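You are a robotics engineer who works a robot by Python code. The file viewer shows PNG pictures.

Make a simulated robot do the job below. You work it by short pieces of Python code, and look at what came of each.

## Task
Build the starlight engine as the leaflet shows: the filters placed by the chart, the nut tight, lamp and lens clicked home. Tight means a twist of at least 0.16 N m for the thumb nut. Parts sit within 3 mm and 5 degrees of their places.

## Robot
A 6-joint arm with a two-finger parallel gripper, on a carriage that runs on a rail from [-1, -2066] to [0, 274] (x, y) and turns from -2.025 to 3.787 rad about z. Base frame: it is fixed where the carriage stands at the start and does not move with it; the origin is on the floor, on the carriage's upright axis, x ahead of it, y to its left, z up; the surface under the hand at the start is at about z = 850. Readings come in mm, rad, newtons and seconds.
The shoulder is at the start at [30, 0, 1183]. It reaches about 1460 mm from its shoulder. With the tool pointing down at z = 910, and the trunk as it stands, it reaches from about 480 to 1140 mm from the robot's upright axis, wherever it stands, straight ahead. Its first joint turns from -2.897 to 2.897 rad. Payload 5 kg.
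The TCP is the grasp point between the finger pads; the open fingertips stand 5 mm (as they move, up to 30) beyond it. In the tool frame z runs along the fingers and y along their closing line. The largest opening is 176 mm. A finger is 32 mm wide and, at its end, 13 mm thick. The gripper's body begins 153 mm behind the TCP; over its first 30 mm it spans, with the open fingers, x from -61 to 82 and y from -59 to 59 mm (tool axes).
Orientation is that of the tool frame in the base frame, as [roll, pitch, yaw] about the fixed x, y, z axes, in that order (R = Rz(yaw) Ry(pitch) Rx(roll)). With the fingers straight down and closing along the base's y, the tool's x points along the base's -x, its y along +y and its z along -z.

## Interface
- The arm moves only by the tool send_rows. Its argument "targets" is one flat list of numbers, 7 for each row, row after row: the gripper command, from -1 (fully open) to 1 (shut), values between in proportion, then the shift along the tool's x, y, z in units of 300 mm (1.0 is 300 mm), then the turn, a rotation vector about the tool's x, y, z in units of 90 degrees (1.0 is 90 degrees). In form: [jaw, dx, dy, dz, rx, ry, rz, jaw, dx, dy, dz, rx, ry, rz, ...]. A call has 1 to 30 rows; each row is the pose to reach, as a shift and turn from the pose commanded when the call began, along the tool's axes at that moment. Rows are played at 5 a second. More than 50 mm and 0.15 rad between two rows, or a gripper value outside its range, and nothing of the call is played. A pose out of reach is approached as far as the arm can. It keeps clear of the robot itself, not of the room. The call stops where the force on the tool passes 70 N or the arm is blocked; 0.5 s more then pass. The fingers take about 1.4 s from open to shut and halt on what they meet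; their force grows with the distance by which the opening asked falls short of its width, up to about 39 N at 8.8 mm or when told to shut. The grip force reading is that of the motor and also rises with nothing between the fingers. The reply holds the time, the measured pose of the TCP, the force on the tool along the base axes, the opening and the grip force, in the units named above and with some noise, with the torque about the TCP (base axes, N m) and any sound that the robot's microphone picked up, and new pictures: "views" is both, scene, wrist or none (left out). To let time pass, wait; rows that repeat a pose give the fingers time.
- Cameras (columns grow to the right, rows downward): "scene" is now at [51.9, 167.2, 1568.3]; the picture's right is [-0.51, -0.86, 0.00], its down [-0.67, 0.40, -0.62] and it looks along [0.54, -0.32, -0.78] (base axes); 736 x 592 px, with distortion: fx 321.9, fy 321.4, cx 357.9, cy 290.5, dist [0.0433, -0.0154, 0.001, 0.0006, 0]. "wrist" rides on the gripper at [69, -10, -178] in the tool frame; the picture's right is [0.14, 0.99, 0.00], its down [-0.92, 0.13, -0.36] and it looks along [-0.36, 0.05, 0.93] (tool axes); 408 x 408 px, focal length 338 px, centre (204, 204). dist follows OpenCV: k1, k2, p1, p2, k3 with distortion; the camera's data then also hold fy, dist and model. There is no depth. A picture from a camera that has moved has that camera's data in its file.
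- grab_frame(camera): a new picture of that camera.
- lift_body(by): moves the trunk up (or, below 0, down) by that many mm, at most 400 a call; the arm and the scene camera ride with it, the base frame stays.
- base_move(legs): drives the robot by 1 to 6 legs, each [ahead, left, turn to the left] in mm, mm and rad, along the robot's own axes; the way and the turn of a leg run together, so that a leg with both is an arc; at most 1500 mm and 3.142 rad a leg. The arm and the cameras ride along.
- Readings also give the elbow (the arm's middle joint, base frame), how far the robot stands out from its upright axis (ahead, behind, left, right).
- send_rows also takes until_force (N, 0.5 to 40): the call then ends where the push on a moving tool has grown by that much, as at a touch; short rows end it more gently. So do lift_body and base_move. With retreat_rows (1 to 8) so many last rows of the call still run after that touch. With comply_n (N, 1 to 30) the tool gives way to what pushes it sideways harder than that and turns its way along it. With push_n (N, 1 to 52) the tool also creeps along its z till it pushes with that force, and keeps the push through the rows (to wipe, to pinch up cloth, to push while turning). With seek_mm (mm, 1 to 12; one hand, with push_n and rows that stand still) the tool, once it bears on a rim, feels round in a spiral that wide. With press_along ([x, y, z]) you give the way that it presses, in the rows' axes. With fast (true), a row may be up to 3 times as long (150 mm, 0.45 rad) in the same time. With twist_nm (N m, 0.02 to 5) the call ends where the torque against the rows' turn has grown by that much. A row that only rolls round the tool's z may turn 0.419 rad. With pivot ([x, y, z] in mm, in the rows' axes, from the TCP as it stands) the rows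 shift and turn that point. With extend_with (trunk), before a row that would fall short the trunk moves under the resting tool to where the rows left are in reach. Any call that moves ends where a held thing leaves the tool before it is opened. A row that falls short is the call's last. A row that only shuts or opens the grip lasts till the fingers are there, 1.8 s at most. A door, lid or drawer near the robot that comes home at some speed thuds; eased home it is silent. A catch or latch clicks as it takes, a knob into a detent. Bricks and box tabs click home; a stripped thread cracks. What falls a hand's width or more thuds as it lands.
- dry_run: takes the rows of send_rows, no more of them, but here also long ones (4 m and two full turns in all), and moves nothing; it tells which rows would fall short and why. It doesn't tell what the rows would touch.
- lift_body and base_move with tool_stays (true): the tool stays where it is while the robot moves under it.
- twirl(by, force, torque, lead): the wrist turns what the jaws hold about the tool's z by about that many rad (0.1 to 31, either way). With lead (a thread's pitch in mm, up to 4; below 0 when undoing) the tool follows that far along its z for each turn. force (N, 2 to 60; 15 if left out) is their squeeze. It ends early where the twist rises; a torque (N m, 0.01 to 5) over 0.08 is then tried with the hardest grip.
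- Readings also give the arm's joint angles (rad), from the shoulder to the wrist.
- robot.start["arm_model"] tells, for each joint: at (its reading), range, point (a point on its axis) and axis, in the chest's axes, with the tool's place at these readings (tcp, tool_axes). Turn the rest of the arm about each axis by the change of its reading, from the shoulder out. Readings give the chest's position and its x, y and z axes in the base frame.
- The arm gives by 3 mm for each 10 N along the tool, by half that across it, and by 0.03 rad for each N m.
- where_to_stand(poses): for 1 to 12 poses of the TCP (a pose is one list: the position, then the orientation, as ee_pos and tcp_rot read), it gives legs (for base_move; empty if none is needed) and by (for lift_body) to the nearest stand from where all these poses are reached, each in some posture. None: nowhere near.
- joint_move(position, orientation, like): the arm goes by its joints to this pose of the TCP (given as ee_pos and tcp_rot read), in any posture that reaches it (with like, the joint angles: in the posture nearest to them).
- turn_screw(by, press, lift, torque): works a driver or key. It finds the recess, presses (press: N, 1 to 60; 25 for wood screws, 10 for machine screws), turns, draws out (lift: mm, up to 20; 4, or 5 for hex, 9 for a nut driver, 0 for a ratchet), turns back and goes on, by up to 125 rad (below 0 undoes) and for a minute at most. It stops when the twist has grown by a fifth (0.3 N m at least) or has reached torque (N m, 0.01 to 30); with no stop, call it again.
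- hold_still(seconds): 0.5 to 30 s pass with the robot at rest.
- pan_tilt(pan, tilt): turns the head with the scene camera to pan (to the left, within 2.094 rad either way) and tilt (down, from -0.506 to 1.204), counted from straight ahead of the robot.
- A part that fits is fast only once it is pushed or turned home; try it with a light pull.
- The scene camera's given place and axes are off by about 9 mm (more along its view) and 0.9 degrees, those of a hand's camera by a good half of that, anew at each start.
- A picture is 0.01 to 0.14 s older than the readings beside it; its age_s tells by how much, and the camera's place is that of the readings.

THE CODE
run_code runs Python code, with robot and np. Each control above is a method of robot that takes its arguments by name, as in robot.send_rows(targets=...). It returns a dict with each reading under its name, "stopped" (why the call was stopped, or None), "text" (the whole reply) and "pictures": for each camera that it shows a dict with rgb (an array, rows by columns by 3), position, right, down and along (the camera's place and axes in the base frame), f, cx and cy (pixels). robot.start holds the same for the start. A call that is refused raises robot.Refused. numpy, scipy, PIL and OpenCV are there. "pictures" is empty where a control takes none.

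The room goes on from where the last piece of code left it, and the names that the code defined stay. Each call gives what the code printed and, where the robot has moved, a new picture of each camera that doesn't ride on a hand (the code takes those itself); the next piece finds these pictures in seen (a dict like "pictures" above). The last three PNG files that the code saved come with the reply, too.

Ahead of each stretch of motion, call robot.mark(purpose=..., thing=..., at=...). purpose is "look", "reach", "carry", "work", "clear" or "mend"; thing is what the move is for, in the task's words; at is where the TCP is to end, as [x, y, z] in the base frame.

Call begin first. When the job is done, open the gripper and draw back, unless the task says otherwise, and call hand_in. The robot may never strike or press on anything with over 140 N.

Request:
begin()

```text
The code runs in /workdir/runs/start0.
clock: 0.0
ee_pos: [679.8, -144.1, 1170.3]
tcp_rot: [3.141, 0.0, -3.141]
contact_force: [0.3, 0.0, -0.3]
torque: [-0.03, -0.03, -0.03]
finger_gap: 176.1
gripper_force: 0.0
joint angles: [0.22, 0.368, 0.0, 1.904, 0.0, 0.869, -0.22]
elbow: [300.3, -58.3, 1775.8]
trunk travel left (down, up): [-150.0, 200.0]
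robot x, y, heading: [-0.2, 1.4, 0.001]
stands out: [743.0, 247.0, 504.0, 2296.0]
chest position: [1.7, 0.2, 1182.4]
chest axes: [[1.0, 0.0, 0.0], [0.0, 1.0, 0.0], [0.0, 0.0, 1.0]]
head pan, tilt: [-0.538, 0.897]
at 0 s; pictures: scene
```

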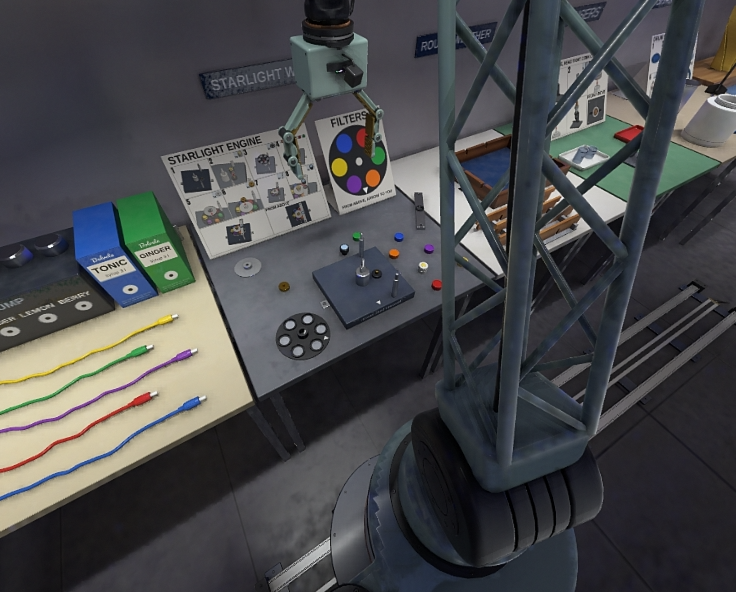

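```python
from PIL import Image
import cv2
print(robot.start.keys())
print(robot.start["arm_model"])
r=robot.grab_frame(camera="wrist")
print(r.keys())
w=r["pictures"]["wrist"]
print({k:v for k,v in w.items() if k!='rgb'})
s=robot.start["pictures"]["scene"]
print({k:v for k,v in s.items() if k!='rgb'})
def save(rgb,name,box=None,sc=2):
    im=Image.fromarray(rgb)
    if box: im=im.crop(box)
    im=im.resize((int(im.width*sc),int(im.height*sc)),Image.LANCZOS)
    im.save(name)
save(w['rgb'],'w0.png',sc=2.5)
save(s['rgb'],'s0.png',(150,100,410,270),5)
save(s['rgb'],'s1.png',(220,180,480,380),5)
```

```text
dict_keys(['stopped', 'text', 'clock', 'ee_pos', 'tcp_rot', 'contact_force', 'torque', 'finger_gap', 'gripper_force', 'joint angles', 'elbow', 'trunk travel left (down, up)', 'robot x, y, heading', 'stands out', 'chest position', 'chest axes', 'head pan, tilt', 'pictures', 'arm_model'])
{'at': [0.21974, 0.36844, 0.0, 1.90328, 0.0, 0.8697, -0.21956], 'range': [[-2.86234, 2.86234], [-1.46608, 2.05949], [0.0, 0.0], [0.03491, 2.56563], [-2.86234, 2.86234], [-2.00713, 2.00713], [-3.00197, 3.00197]], 'point': [[30.0, 0.0, -178.0], [30.0, 0.0, 0.0], [98.5, -15.3, 181.8], [299.3, -60.1, 589.8], [439.9, -91.5, 527.1], [678.5, -144.8, 320.8], [678.5, -144.8, 250.8]], 'axis': [[0.0, 0.0, -1.0], [0.2179, 0.976, 0.0], [0.0, 0.0, 0.0], [0.2179, 0.976, 0.0], [0.7458, -0.1665, -0.645], [0.2178, 0.976, -0.0001], [0.0, -0.0001, -1.0]], 'slides': [False, False, False, False, False, False, False], 'tcp': [678.5, -144.8, -12.2], 'tool_axes': [[-1.0, 0.0, 0.0], [0.0, 1.0, -0.0001], [0.0, -0.0001, -1.0]]}
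dict_keys(['stopped', 'text', 'taken', 'pictures'])
{'position': array([ 610.1, -153.3, 1349.1]), 'right': array([-1.389e-01,  9.903e-01,  3.000e-04]), 'down': array([0.9231, 0.1294, 0.3622]), 'along': array([ 0.3587,  0.0506, -0.9321]), 'f': 337.7, 'cx': 204.0, 'cy': 204.0, 'age_s': 0.049}
{'position': array([  51.9,  167.2, 1568.3]), 'right': array([-0.5116, -0.8592,  0.    ]), 'down': array([-0.6713,  0.3997, -0.6242]), 'along': array([ 0.5363, -0.3194, -0.7813]), 'f': 321.9, 'cx': 357.9, 'cy': 290.5, 'fy': 321.4, 'dist': array([ 0.0433, -0.0154,  0.001 ,  0.0006,  0.    ]), 'model': 'radial', 'age_s': 0.025}
at 0 s; pictures: w0.png, s0.png, s1.png
```

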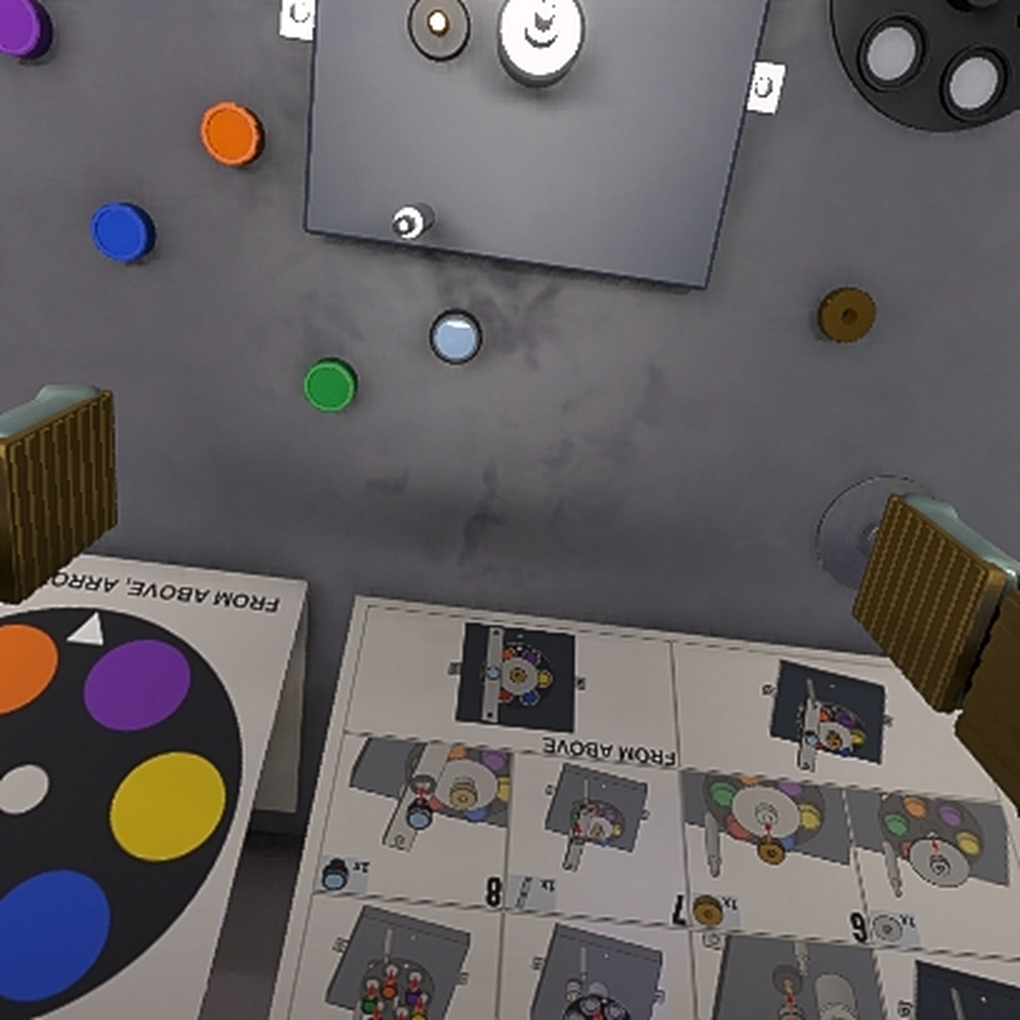

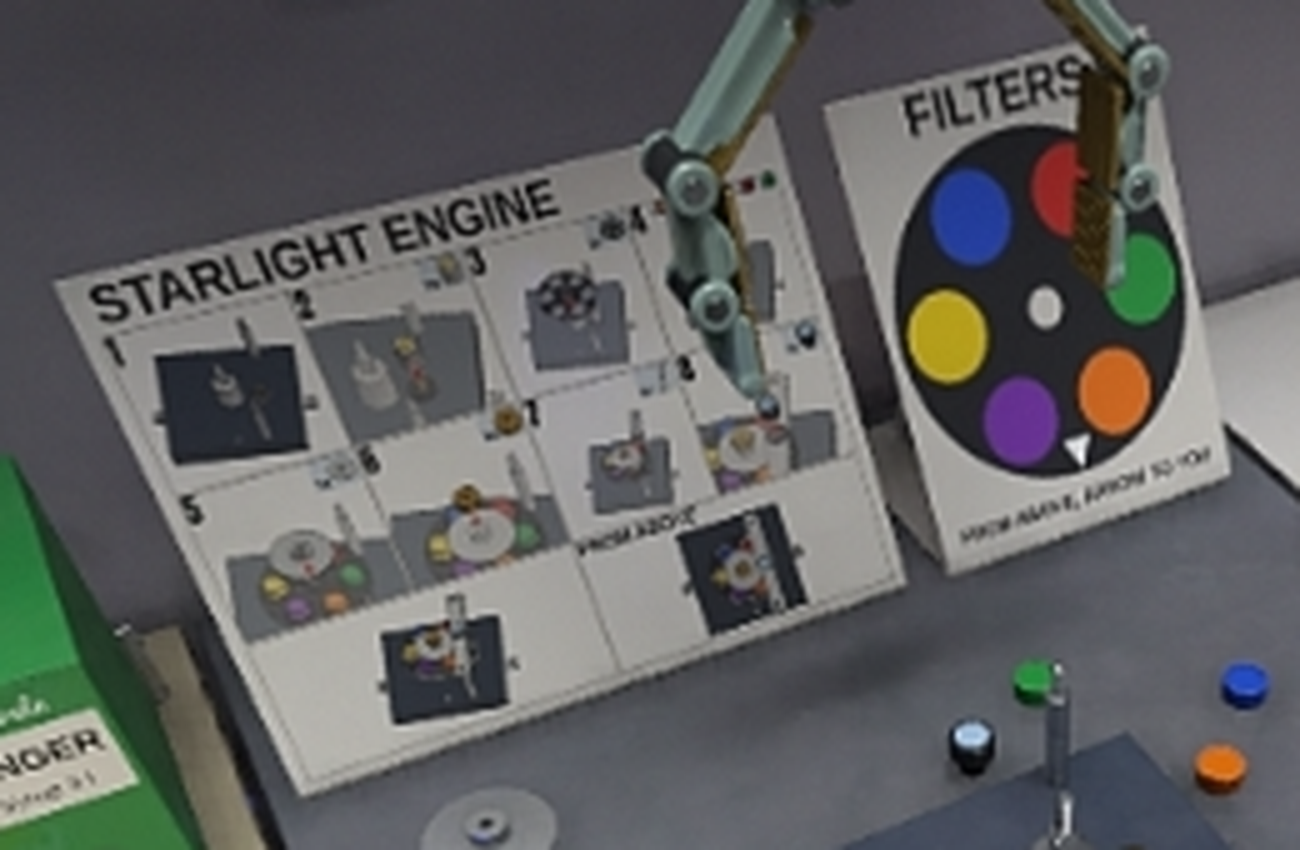

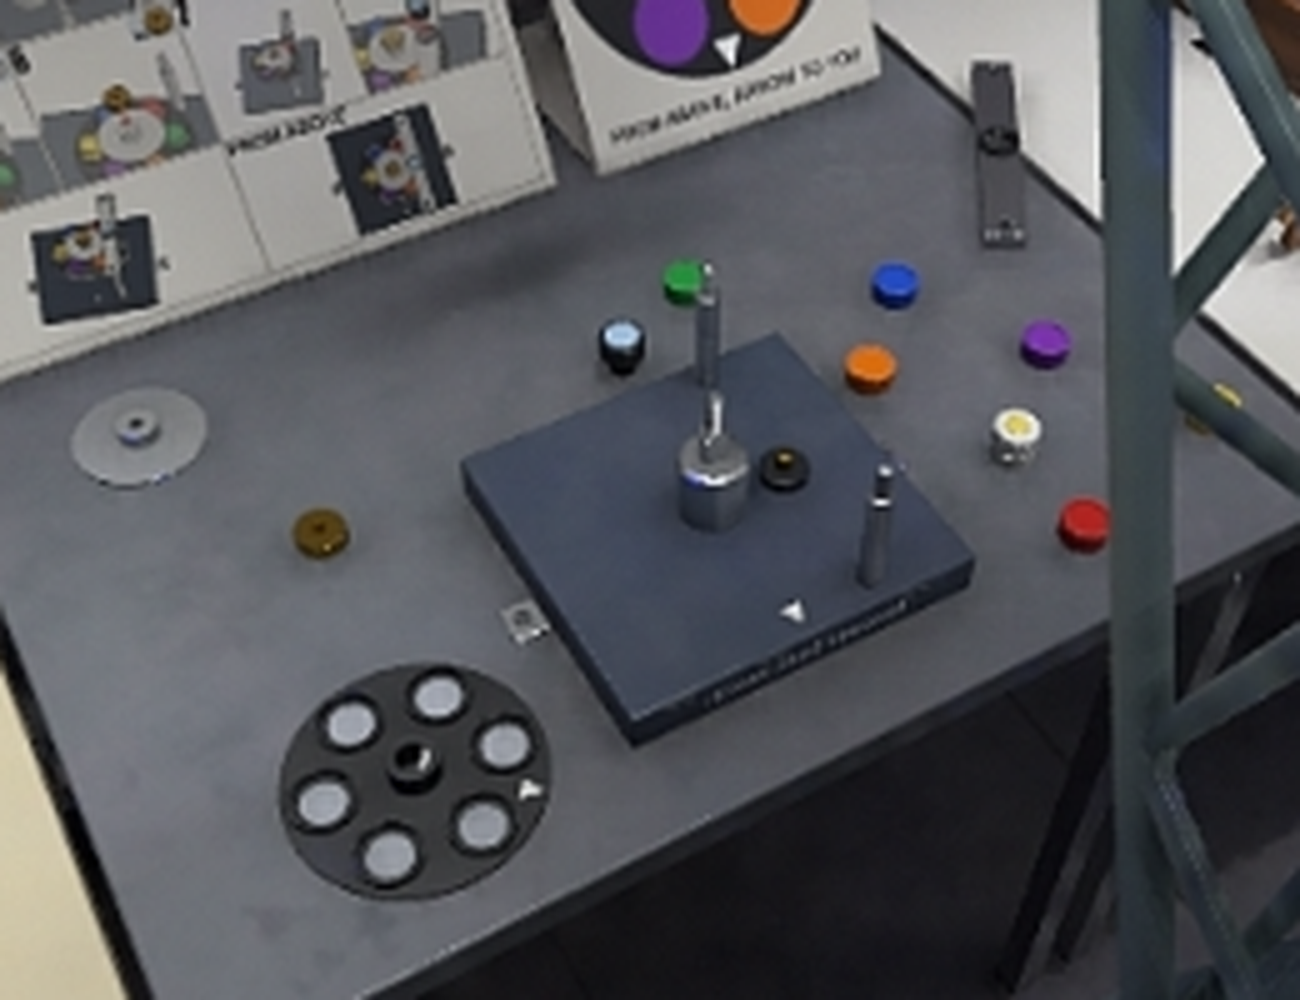

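```python
def avg(cam,n=8):
    fr=[robot.grab_frame(camera=cam)["pictures"][cam] for i in range(n)]
    p=dict(fr[0]); p['rgb']=np.clip(np.mean([f['rgb'].astype(float) for f in fr],0)+.5,0,255).astype(np.uint8)
    p['position']=np.mean([f['position'] for f in fr],0)
    for k in ['right','down','along']:
        v=np.mean([f[k] for f in fr],0); p[k]=v/np.linalg.norm(v)
    return p
W0=avg('wrist');S0=avg('scene')
im=Image.fromarray(W0['rgb']).rotate(180)
im.crop((0,0,310,180)).resize((1550,900),Image.BICUBIC).save('a.png')
save(S0['rgb'],'b.png',(155,115,340,265),8)
```

```text
at 0 s; pictures: a.png, b.png
```

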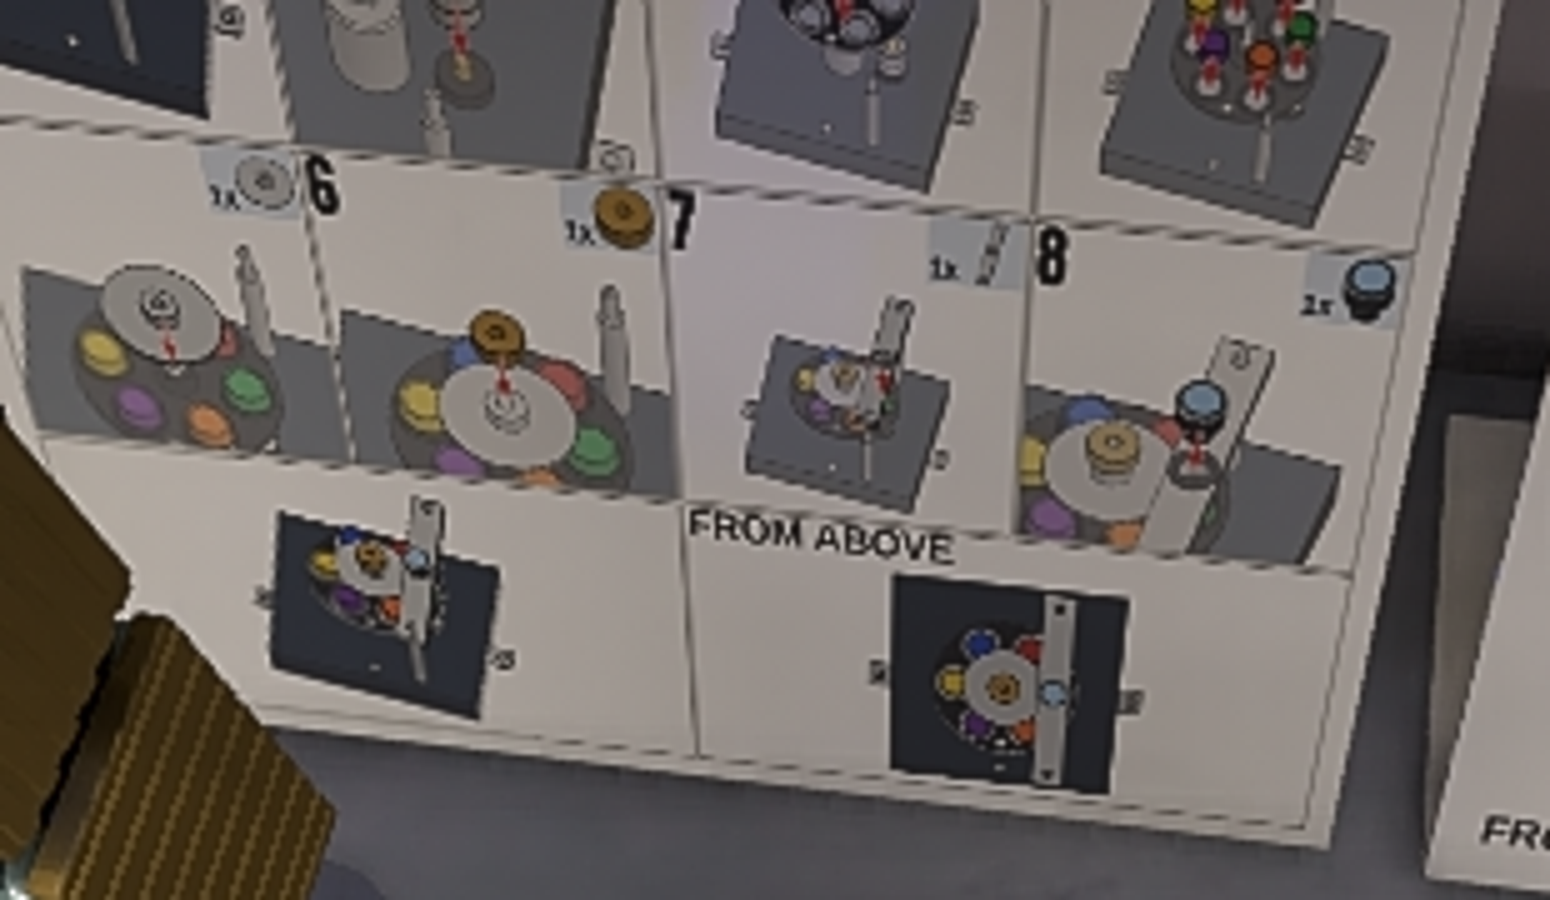

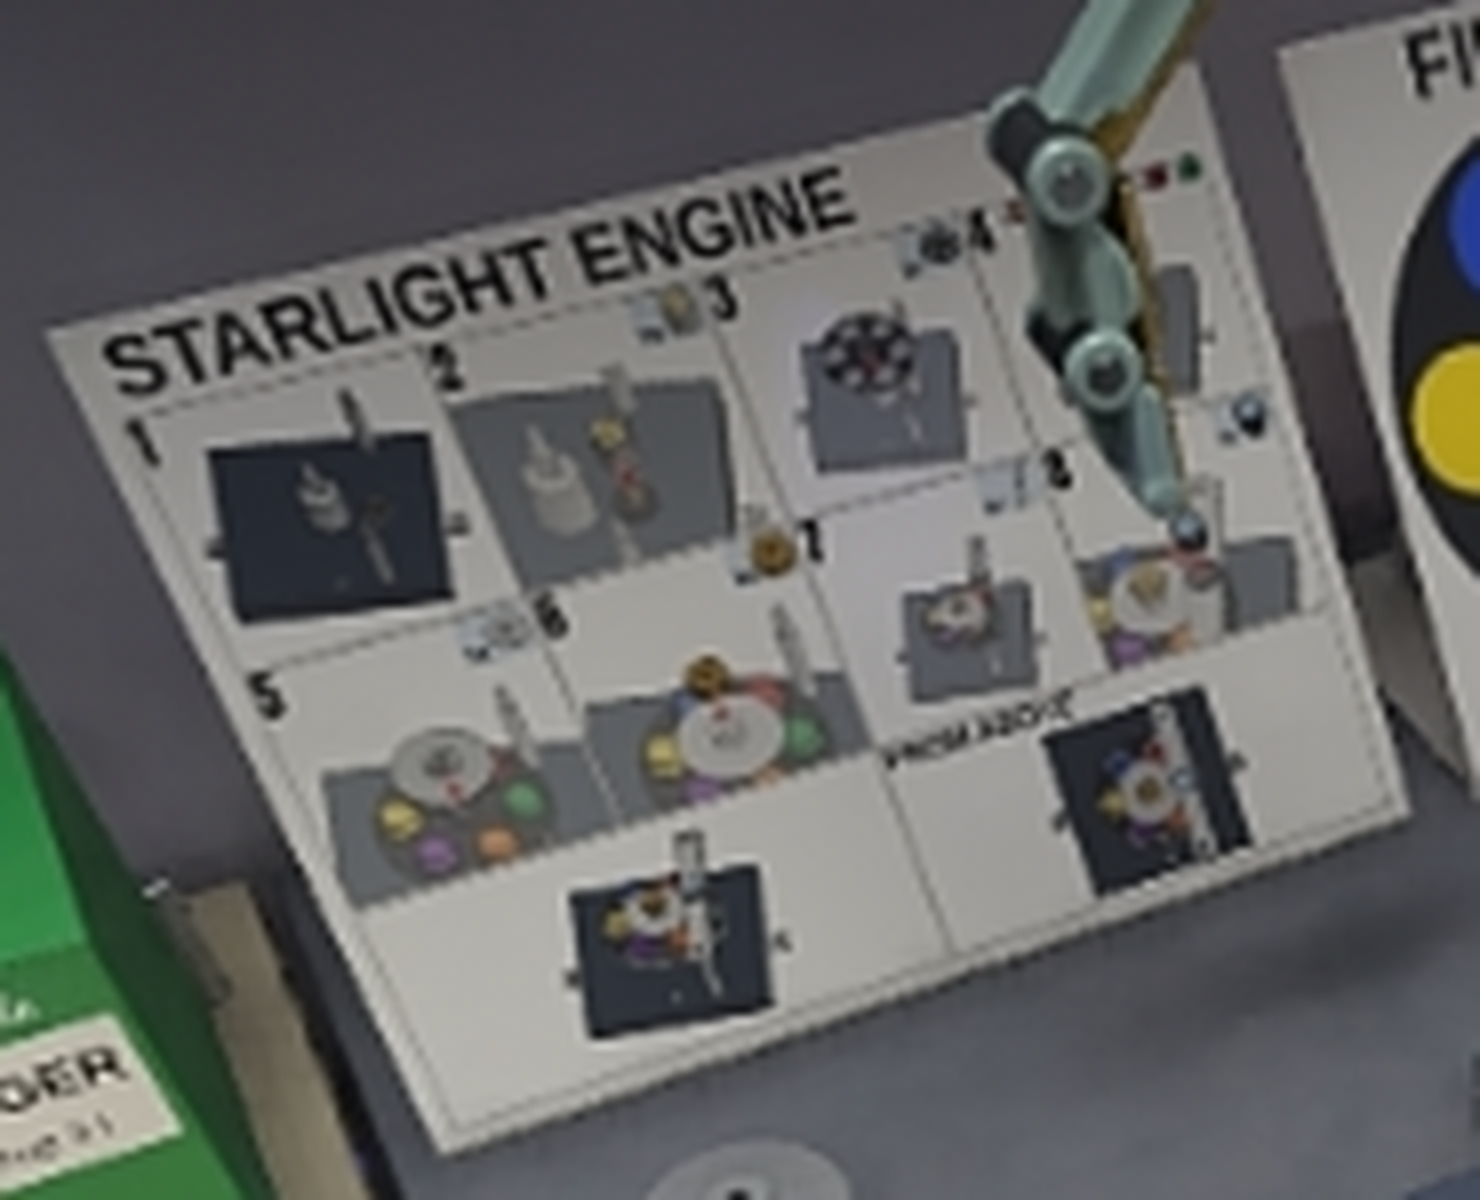

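```python
from scipy.spatial.transform import Rotation as Rot
def ray(p,u,v):
    if 'dist' in p:
        K=np.array([[p['f'],0,p['cx']],[0,p.get('fy',p['f']),p['cy']],[0,0,1]])
        x,y=cv2.undistortPoints(np.array([[[u,v]]],float),K,np.array(p['dist']))[0,0]
    else: x,y=(u-p['cx'])/p['f'],(v-p['cy'])/p['f']
    d=p['right']*x+p['down']*y+p['along']
    return np.array(p['position']),d/np.linalg.norm(d)
def onz(p,u,v,z):
    o,d=ray(p,u,v); return o+d*(z-o[2])/d[2]
def proj(p,X):
    X=np.atleast_2d(X)-p['position']
    c=np.stack([X@p['right'],X@p['down'],X@p['along']],1)
    if 'dist' in p:
        K=np.array([[p['f'],0,p['cx']],[0,p.get('fy',p['f']),p['cy']],[0,0,1]])
        return cv2.projectPoints(c,np.zeros(3),np.zeros(3),K,np.array(p['dist']))[0][:,0]
    return np.stack([c[:,0]/c[:,2]*p['f']+p['cx'],c[:,1]/c[:,2]*p['f']+p['cy']],1)
def tri(obs):
    A=np.zeros((3,3));b=np.zeros(3);R=[]
    for p,u,v in obs:
        o,d=ray(p,u,v);M=np.eye(3)-np.outer(d,d);A+=M;b+=M@o;R.append((M,o))
    X=np.linalg.solve(A,b)
    return X,[round(float(np.linalg.norm(M@(X-o))),1) for M,o in R]
np.set_printoptions(precision=2,suppress=True,linewidth=150)
sc=lambda x,y:(220+x/5-.5,180+y/5-.5)
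wc=lambda x,y:(x/2.5-.5,y/2.5-.5)
P={'green':((686,276),(329,385)),'blue':((895,277),(121,231)),'orange':((871,361),(231,133)),'purple':((1045,337),(13,25)),'lens':((622,334),(455,338)),'nut':((321,526),(848,315)),'socket':((785,458),(437,22)),'postfar':((708,268),(404,224)),'cornerFL':((462,461),(708,288)),'cornerFR':((777,332),(306,231)),'tab':((523,620),(765,87))}
for k,(a,b) in P.items():
    print(k,*tri([(S0,*sc(*a)),(W0,*wc(*b))]))
for k,a,z in [('lamp',(1016,427),875),('red',(1085,518),860),('yellow',(1220,402),860),('wheel',(415,780),853),('cover',(138,437),853),('bridge1',(991,66),855),('bridge2',(1004,236),855),('postnear',(884,470),950),('spindle',(713,398),930),('cNL',(634,720),868),('cNR',(974,561),868),('arrow',(793,611),868),('warrow',(530,790),853)]:
    print(k,onz(S0,*sc(*a),z))
# top view of scene
def topview(p,x0,x1,y0,y1,z,res=2):
    xs=np.arange(x1,x0,-1/res);ys=np.arange(y1,y0,-1/res)
    X,Y=np.meshgrid(xs,ys,indexing='ij')
    uv=proj(p,np.stack([X.ravel(),Y.ravel(),np.full(X.size,z)],1)).astype(np.float32)
    return cv2.remap(p['rgb'],uv[:,0].reshape(X.shape),uv[:,1].reshape(X.shape),cv2.INTER_CUBIC)
Image.fromarray(topview(S0,420,950,-520,200,855)).save('a.png')
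save(S0['rgb'],'b.png',(335,215,455,315),11)
save(W0['rgb'],'c.png',(100,0,260,160),8)
```

```text
green [ 735.1  -239.6   864.24] [3.9, 3.9]
blue [ 664.97 -355.72  865.63] [4.3, 4.3]
orange [ 607.87 -297.25  867.04] [4.2, 4.2]
purple [ 573.03 -406.4   864.04] [5.1, 5.1]
lens [ 695.35 -169.89  878.62] [3.5, 3.5]
nut [654.48  47.14 867.74] [4.0, 4.0]
socket [ 546.77 -193.69  893.89] [4.5, 4.5]
postfar [ 634.06 -193.53  967.95] [3.2, 3.2]
cornerFL [649.17 -38.15 880.1 ] [2.7, 2.7]
cornerFR [ 650.24 -254.49  877.03] [3.7, 3.7]
tab [546.98 -24.31 855.36] [4.0, 4.0]
lamp [ 513.3  -329.12  875.  ]
red [ 446.43 -329.48  860.  ]
yellow [ 476.63 -458.35  860.  ]
wheel [488.77  71.67 853.  ]
cover [791.71 114.52 853.  ]
bridge1 [ 828.96 -554.65  855.  ]
bridge2 [ 670.45 -445.06  855.  ]
postnear [ 473.97 -198.8   950.  ]
spindle [ 579.33 -160.36  930.  ]
cNL [454.39 -37.79 868.  ]
cNR [ 448.98 -251.25  868.  ]
arrow [ 471.21 -146.2   868.  ]
warrow [453.43  23.98 853.  ]
at 0 s; pictures: a.png, b.png, c.png
```

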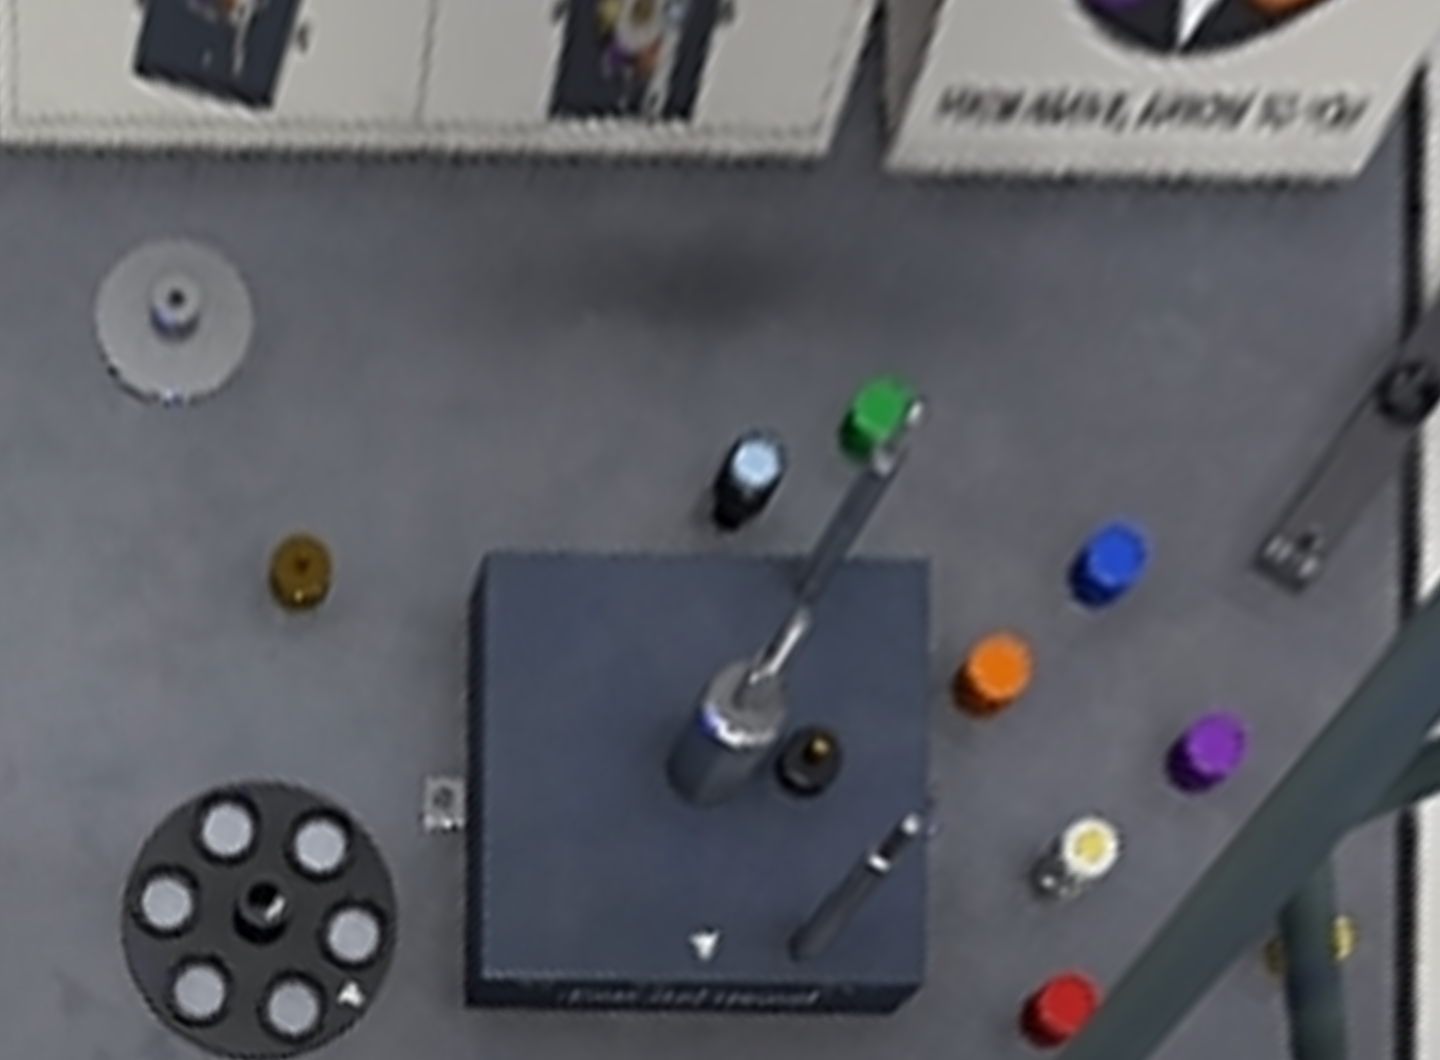

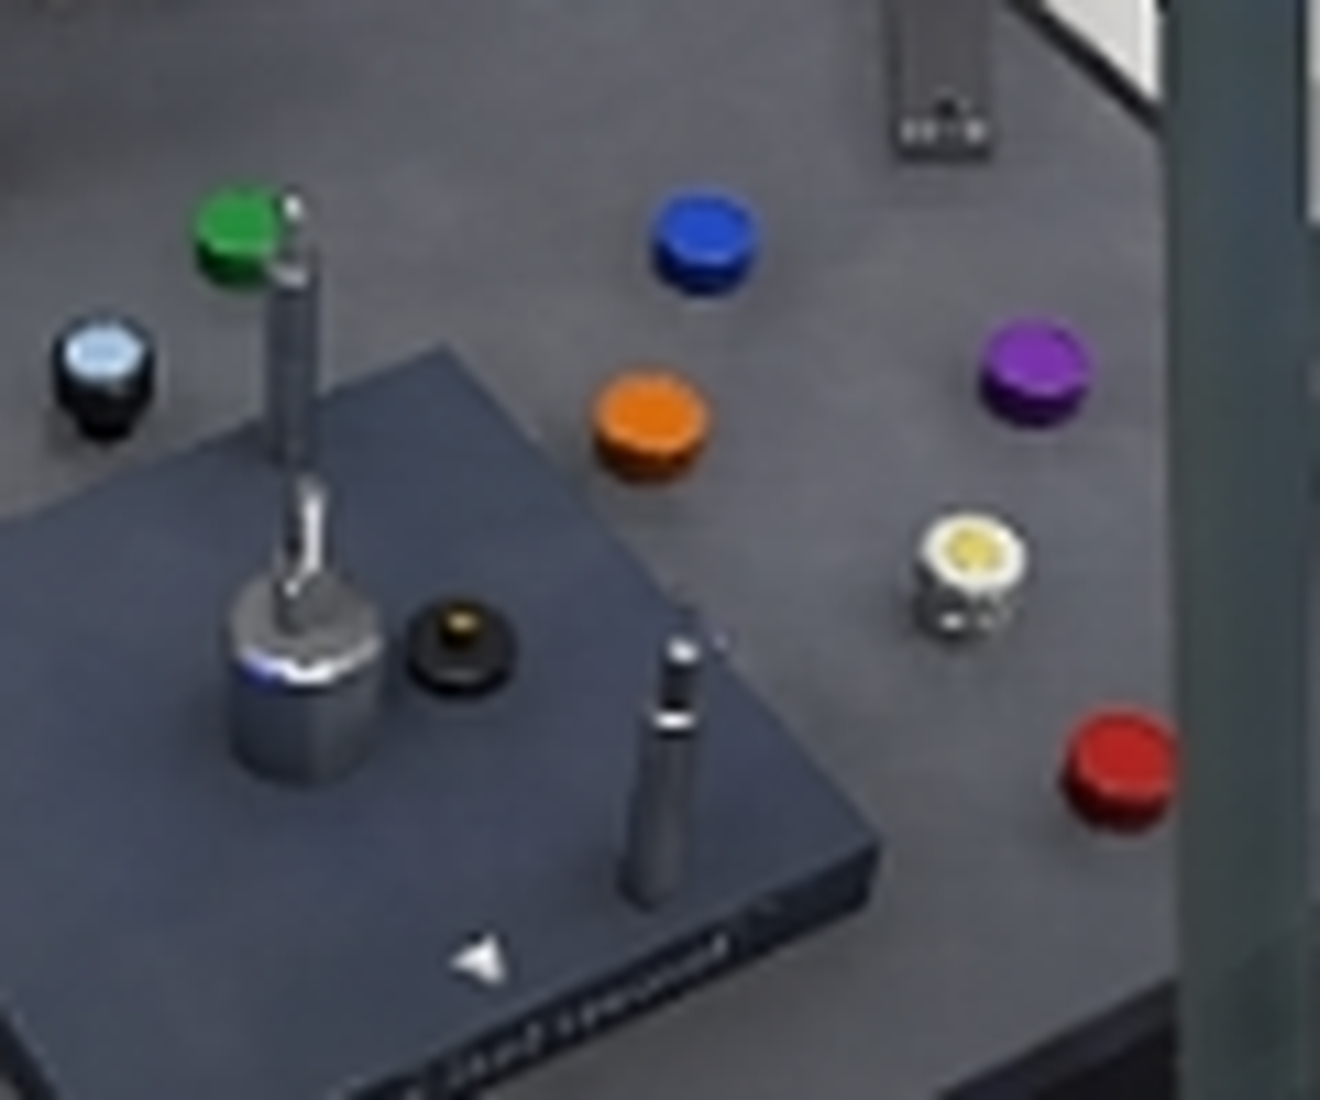

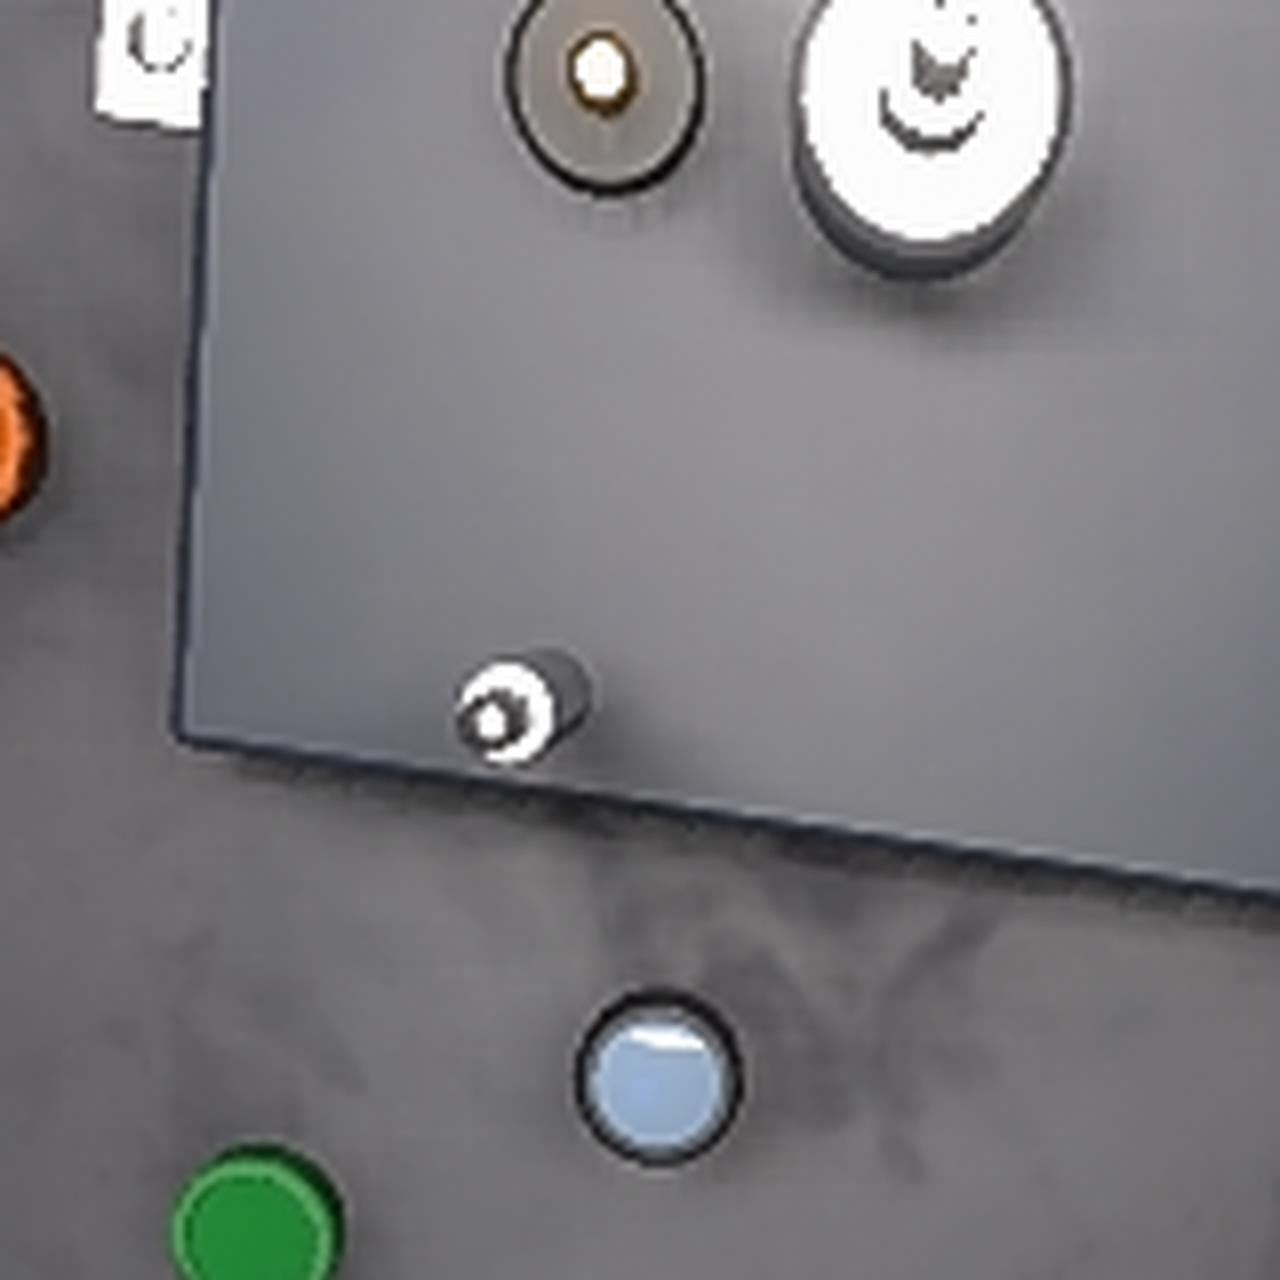

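```python
fr=[robot.grab_frame(camera='wrist') for i in range(5)]
for f in fr:
    p=f['pictures']['wrist'];print(p['position'],np.round(p['right'],4).tolist(),np.round(p['along'],4).tolist())
print(fr[0]['text'], fr[0]['taken'])
print(robot.start['ee_pos'],robot.start['tcp_rot'])
def Rdown(yawdeg): return Rot.from_euler('xyz',[np.pi,0,np.radians(yawdeg)])
def jaw(g): return float(np.clip(1-g/88.0,-1,1))
class St: pass
st=St(); st.r=robot.start; st.p=np.array(robot.start['ee_pos'],float); st.R=Rot.from_euler('xyz',robot.start['tcp_rot']); st.g=176.
def rows_from(poses):
    out=[]
    for p,R,g in poses:
        d=st.R.inv().apply(np.array(p)-st.p)/300
        rv=(st.R.inv()*R).as_rotvec()/(np.pi/2)
        out+= [jaw(g)]+list(map(float,d))+list(map(float,rv))
    return out
print(robot.dry_run(targets=rows_from([([513,-329,1000],Rdown(270),50),([513,-329,880],Rdown(270),50),([547,-194,900],Rdown(270),50),([489,72,1000],Rdown(233),50),([489,72,880],Rdown(233),50)]))['text'])
save(S0['rgb'],'a.png',(260,0,410,190),6)
```

```text
[ 610.1 -153.3 1349.1] [-0.1389, 0.9903, 0.0003] [0.3587, 0.0506, -0.9321]
[ 610.1 -153.3 1349.1] [-0.1389, 0.9903, 0.0003] [0.3587, 0.0506, -0.9321]
[ 610.1 -153.3 1349.1] [-0.1389, 0.9903, 0.0003] [0.3587, 0.0506, -0.9321]
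[ 610.1 -153.3 1349.1] [-0.1389, 0.9903, 0.0003] [0.3587, 0.0506, -0.9321]
[ 610.1 -153.3 1349.1] [-0.1389, 0.9903, 0.0003] [0.3587, 0.0506, -0.9321]
taken 
[679.8, -144.1, 1170.3] [3.141, 0.0, -3.141]
every row is in reach
at 0 s; pictures: scene, a.png
```

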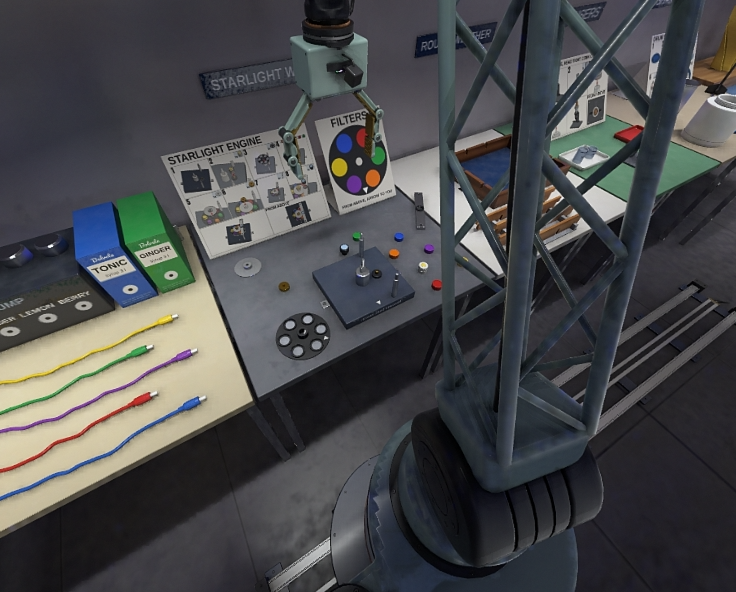

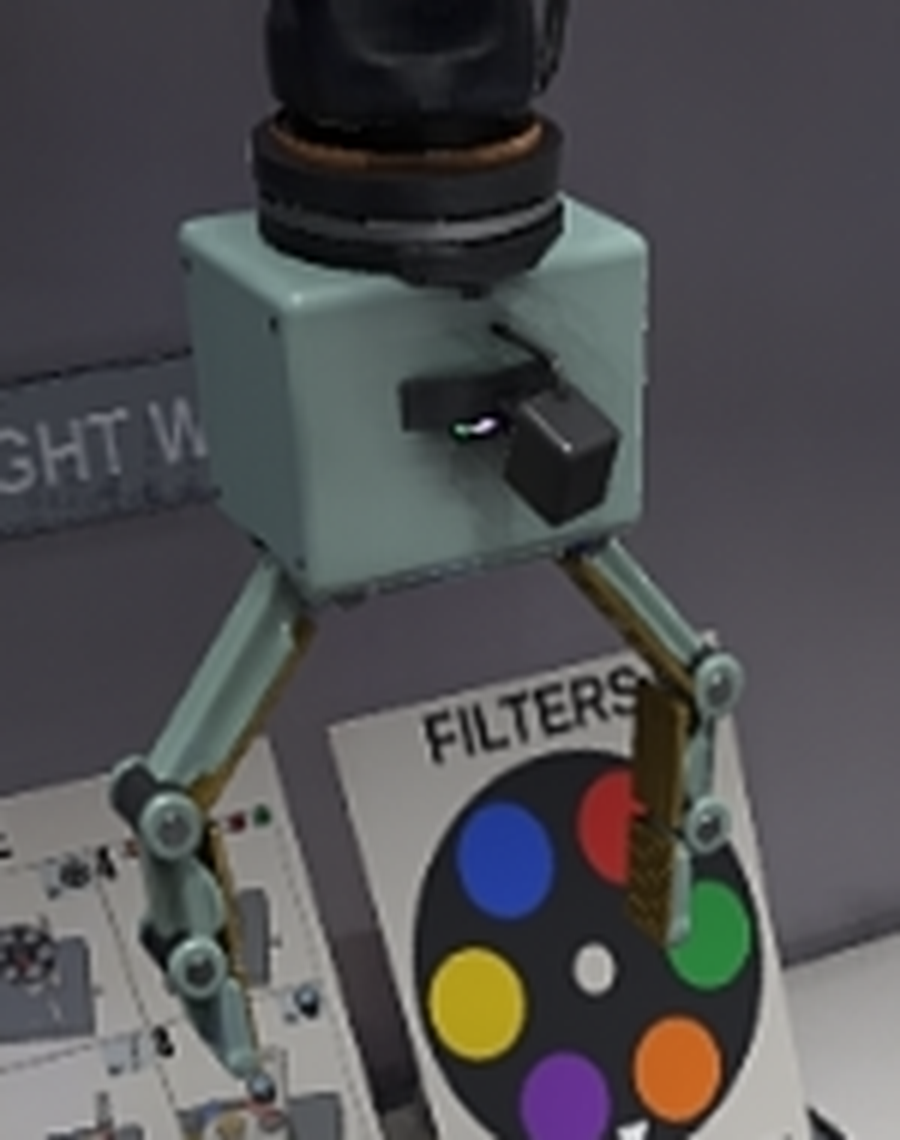

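```python
from scipy.interpolate import PchipInterpolator
LOG=[]
def upd(r,g=None):
    st.r=r; st.p=np.array(r['ee_pos'],float); st.R=Rot.from_euler('xyz',r['tcp_rot'])
    if g is not None: st.g=g
    LOG.append(r['text'])
def yaw_now():
    x=st.R.apply([1,0,0]); return np.degrees(np.arctan2(x[1],x[0]))%360
def show(r):
    print('t',r['clock'],'pos',r['ee_pos'],'rot',r['tcp_rot'],'yaw %.1f'%yaw_now(),'F',r['contact_force'],'T',r['torque'],'gap',r['finger_gap'],'gf',r['gripper_force'],'stop',r['stopped'])
    known=('clock','ee_pos','tcp_rot','contact_force','torque','finger_gap','gripper_force','joint angles','elbow','trunk travel','robot x','stands out','chest','head pan')
    for l in r['text'].split('\n'):
        if l.strip() and not l.startswith(known): print('   >',l)
def plan(wps,v=38.,w=0.125,minrows=2):
    # wps: list of (pos,yawdeg,gap); smooth path from the present pose, tool pointing down
    y0=yaw_now()
    Q=np.array([[*st.p,y0,st.g]]+[[*p,y,g] for p,y,g in wps],float)
    d=np.diff(Q,axis=0)
    seg=np.maximum.reduce([np.linalg.norm(d[:,:3],axis=1)/v,np.abs(np.radians(d[:,3]))/w,np.abs(d[:,4])/25.,np.full(len(d),0.3)])
    s=np.concatenate([[0],np.cumsum(seg)]);f=PchipInterpolator(s,Q,axis=0)
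    n=max(minrows,int(np.ceil(s[-1]))+1)
    while True:
        vel=np.minimum(1,np.minimum((np.arange(n)+1)/2.5,(n-np.arange(n))/2.5))
        t=np.cumsum(vel)/vel.sum()*s[-1]
        q=f(t); dq=np.diff(np.vstack([Q[0],q]),axis=0)
        if np.linalg.norm(dq[:,:3],axis=1).max()<min(47,v*1.25) and np.abs(np.radians(dq[:,3])).max()<0.138: break
        n+=1
    return [(a[:3],Rdown(a[3]),a[4]) for a in q]
def send(poses,**kw):
    r=robot.send_rows(targets=rows_from(poses),**kw); upd(r,poses[-1][2]); show(r); return r
def go(wps,v=38.,**kw):
    P=plan(wps,v=v)
    assert len(P)<=30,len(P)
    return send(P,**kw)
V={}
def shot(name,n=4,sc=2.5,fn='w.png'):
    p=avg('wrist',n); p['ee']=st.p.copy(); p['R']=st.R; p['gap']=st.r['finger_gap']; V[name]=p
    save(p['rgb'],fn,sc=sc); return p
W0['ee']=np.array(robot.start['ee_pos']);W0['R']=st.R;W0['gap']=176.1;V['w0']=W0
robot.mark(purpose="reach",thing="lamp",at=[513,-329,890])
r=go([([575,-255,1075],235,90)])
print(r['text'])
p=shot('w1')
print(p['position'],st.R.inv().apply(p['position']-st.p))
```

```text
t 2.3 pos [573.0, -254.5, 1075.4] rot [-3.14, 0.001, -2.185] yaw 234.8 F [0.6, -0.1, 0.1] T [-0.03, 0.01, 0.02] gap 89.6 gf 0.0 stop None
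   > joints allow a turn about the tool's z of: [4.363, -1.571]
clock: 2.3
ee_pos: [573.0, -254.5, 1075.4]
tcp_rot: [-3.14, 0.001, -2.185]
contact_force: [0.6, -0.1, 0.1]
torque: [-0.03, 0.01, 0.02]
finger_gap: 89.6
gripper_force: 0.0
joint angles: [0.44, 0.393, 0.0, 2.129, 0.003, 0.62, -1.4]
elbow: [292.6, -124.3, 1766.3]
joints allow a turn about the tool's z of: [4.363, -1.571]
trunk travel left (down, up): [-150.0, 200.0]
robot x, y, heading: [-0.2, 1.4, 0.001]
stands out: [645.0, 247.0, 504.0, 2296.0]
chest position: [1.7, 0.4, 1182.4]
chest axes: [[1.0, 0.0001, 0.0], [-0.0001, 1.0, -0.0001], [0.0, 0.0001, 1.0]]
head pan, tilt: [-0.538, 0.897]
[ 540.  -316.7 1254.8] [  69.67   -9.16 -179.46]
at 2 s; pictures: scene, w.png
```

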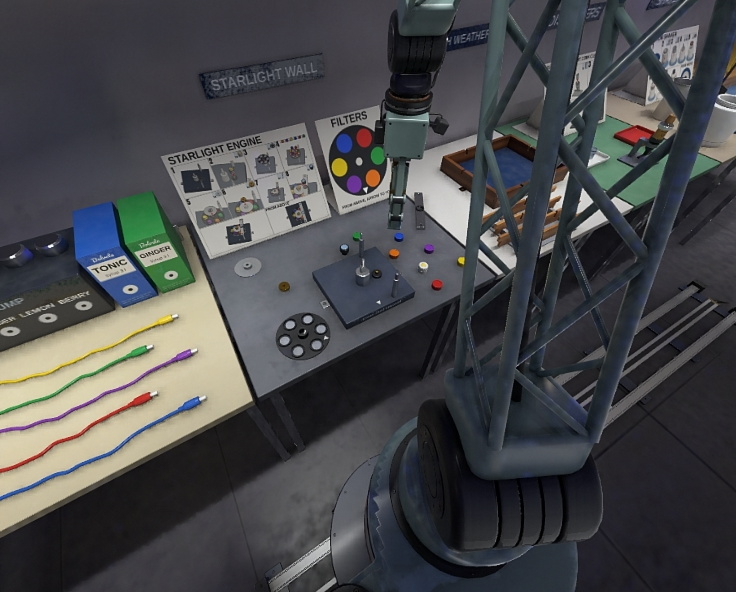

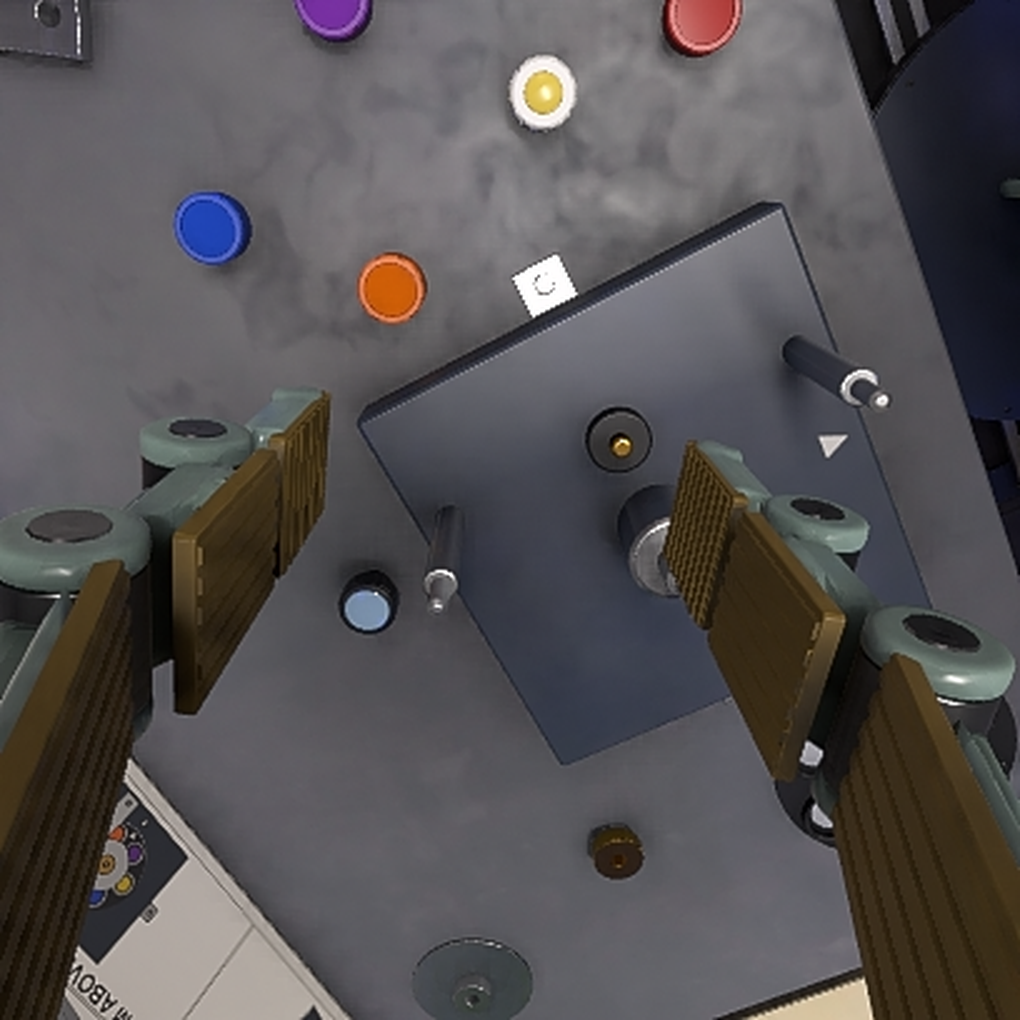

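```python
S1=avg('scene',8)
save(S1['rgb'],'a.png',(225,110,400,235),8)
for k in ['w0','w1']:
    p=V[k];C=np.stack([p['right'],p['down'],p['along']],1)
    print(k,p['R'].inv().apply(p['position']-p['ee']));print(np.round(p['R'].inv().as_matrix()@C,4).tolist())
W1=V['w1']
def blob(p,uv,rad,fn):
    u,v=uv;im=p['rgb'].astype(float)
    H,Wd=im.shape[:2];yy,xx=np.mgrid[:H,:Wd]
    m=fn(im)&((xx-u)**2+(yy-v)**2<rad**2)
    return xx[m].mean(),yy[m].mean(),m.sum()
P={'blue':((121,231),(209,227)),'orange':((231,133),(392,288)),'lens':((455,338),(366,609)),'nut':((848,315),(618,860)),'socket':((437,22),(621,446)),'postfar':((404,224),(436,606)),'cornerFL':((708,288),(566,765)),'cornerFR':((306,231),(359,421)),'tab':((298,13),(544,285))}
for k,(a,b) in P.items():
    print(k,*tri([(W0,*wc(*a)),(W1,*wc(*b))]))
print('lamp',onz(W1,*wc(543,92),878),onz(W1,*wc(543,92),870))
save(W1['rgb'],'b.png',(180,0,380,260),5)
```

```text
w0 [  69.71   -9.05 -178.81]
[[0.1383, -0.9232, -0.3587], [0.9904, 0.1291, 0.0498], [0.0003, -0.3621, 0.9321]]
w1 [  69.67   -9.16 -179.46]
[[0.1392, -0.9226, -0.3596], [0.9903, 0.1293, 0.0515], [-0.001, -0.3634, 0.9317]]
blue [ 664.29 -359.63  868.61] [1.2, 1.2]
orange [ 606.97 -301.34  868.41] [0.8, 0.8]
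lens [ 693.92 -173.28  881.78] [1.0, 1.0]
nut [653.35  43.6  866.41] [1.2, 1.2]
socket [ 546.05 -197.67  897.56] [0.9, 0.9]
postfar [ 633.12 -196.43  970.52] [0.8, 0.8]
cornerFL [648.32 -40.1  877.51] [0.5, 0.5]
cornerFR [ 648.79 -257.53  879.31] [0.3, 0.3]
tab [ 546.45 -270.91  861.61] [0.6, 0.6]
lamp [ 513.65 -340.68  878.  ] [ 513.09 -341.19  870.  ]
at 2 s; pictures: a.png, b.png
```

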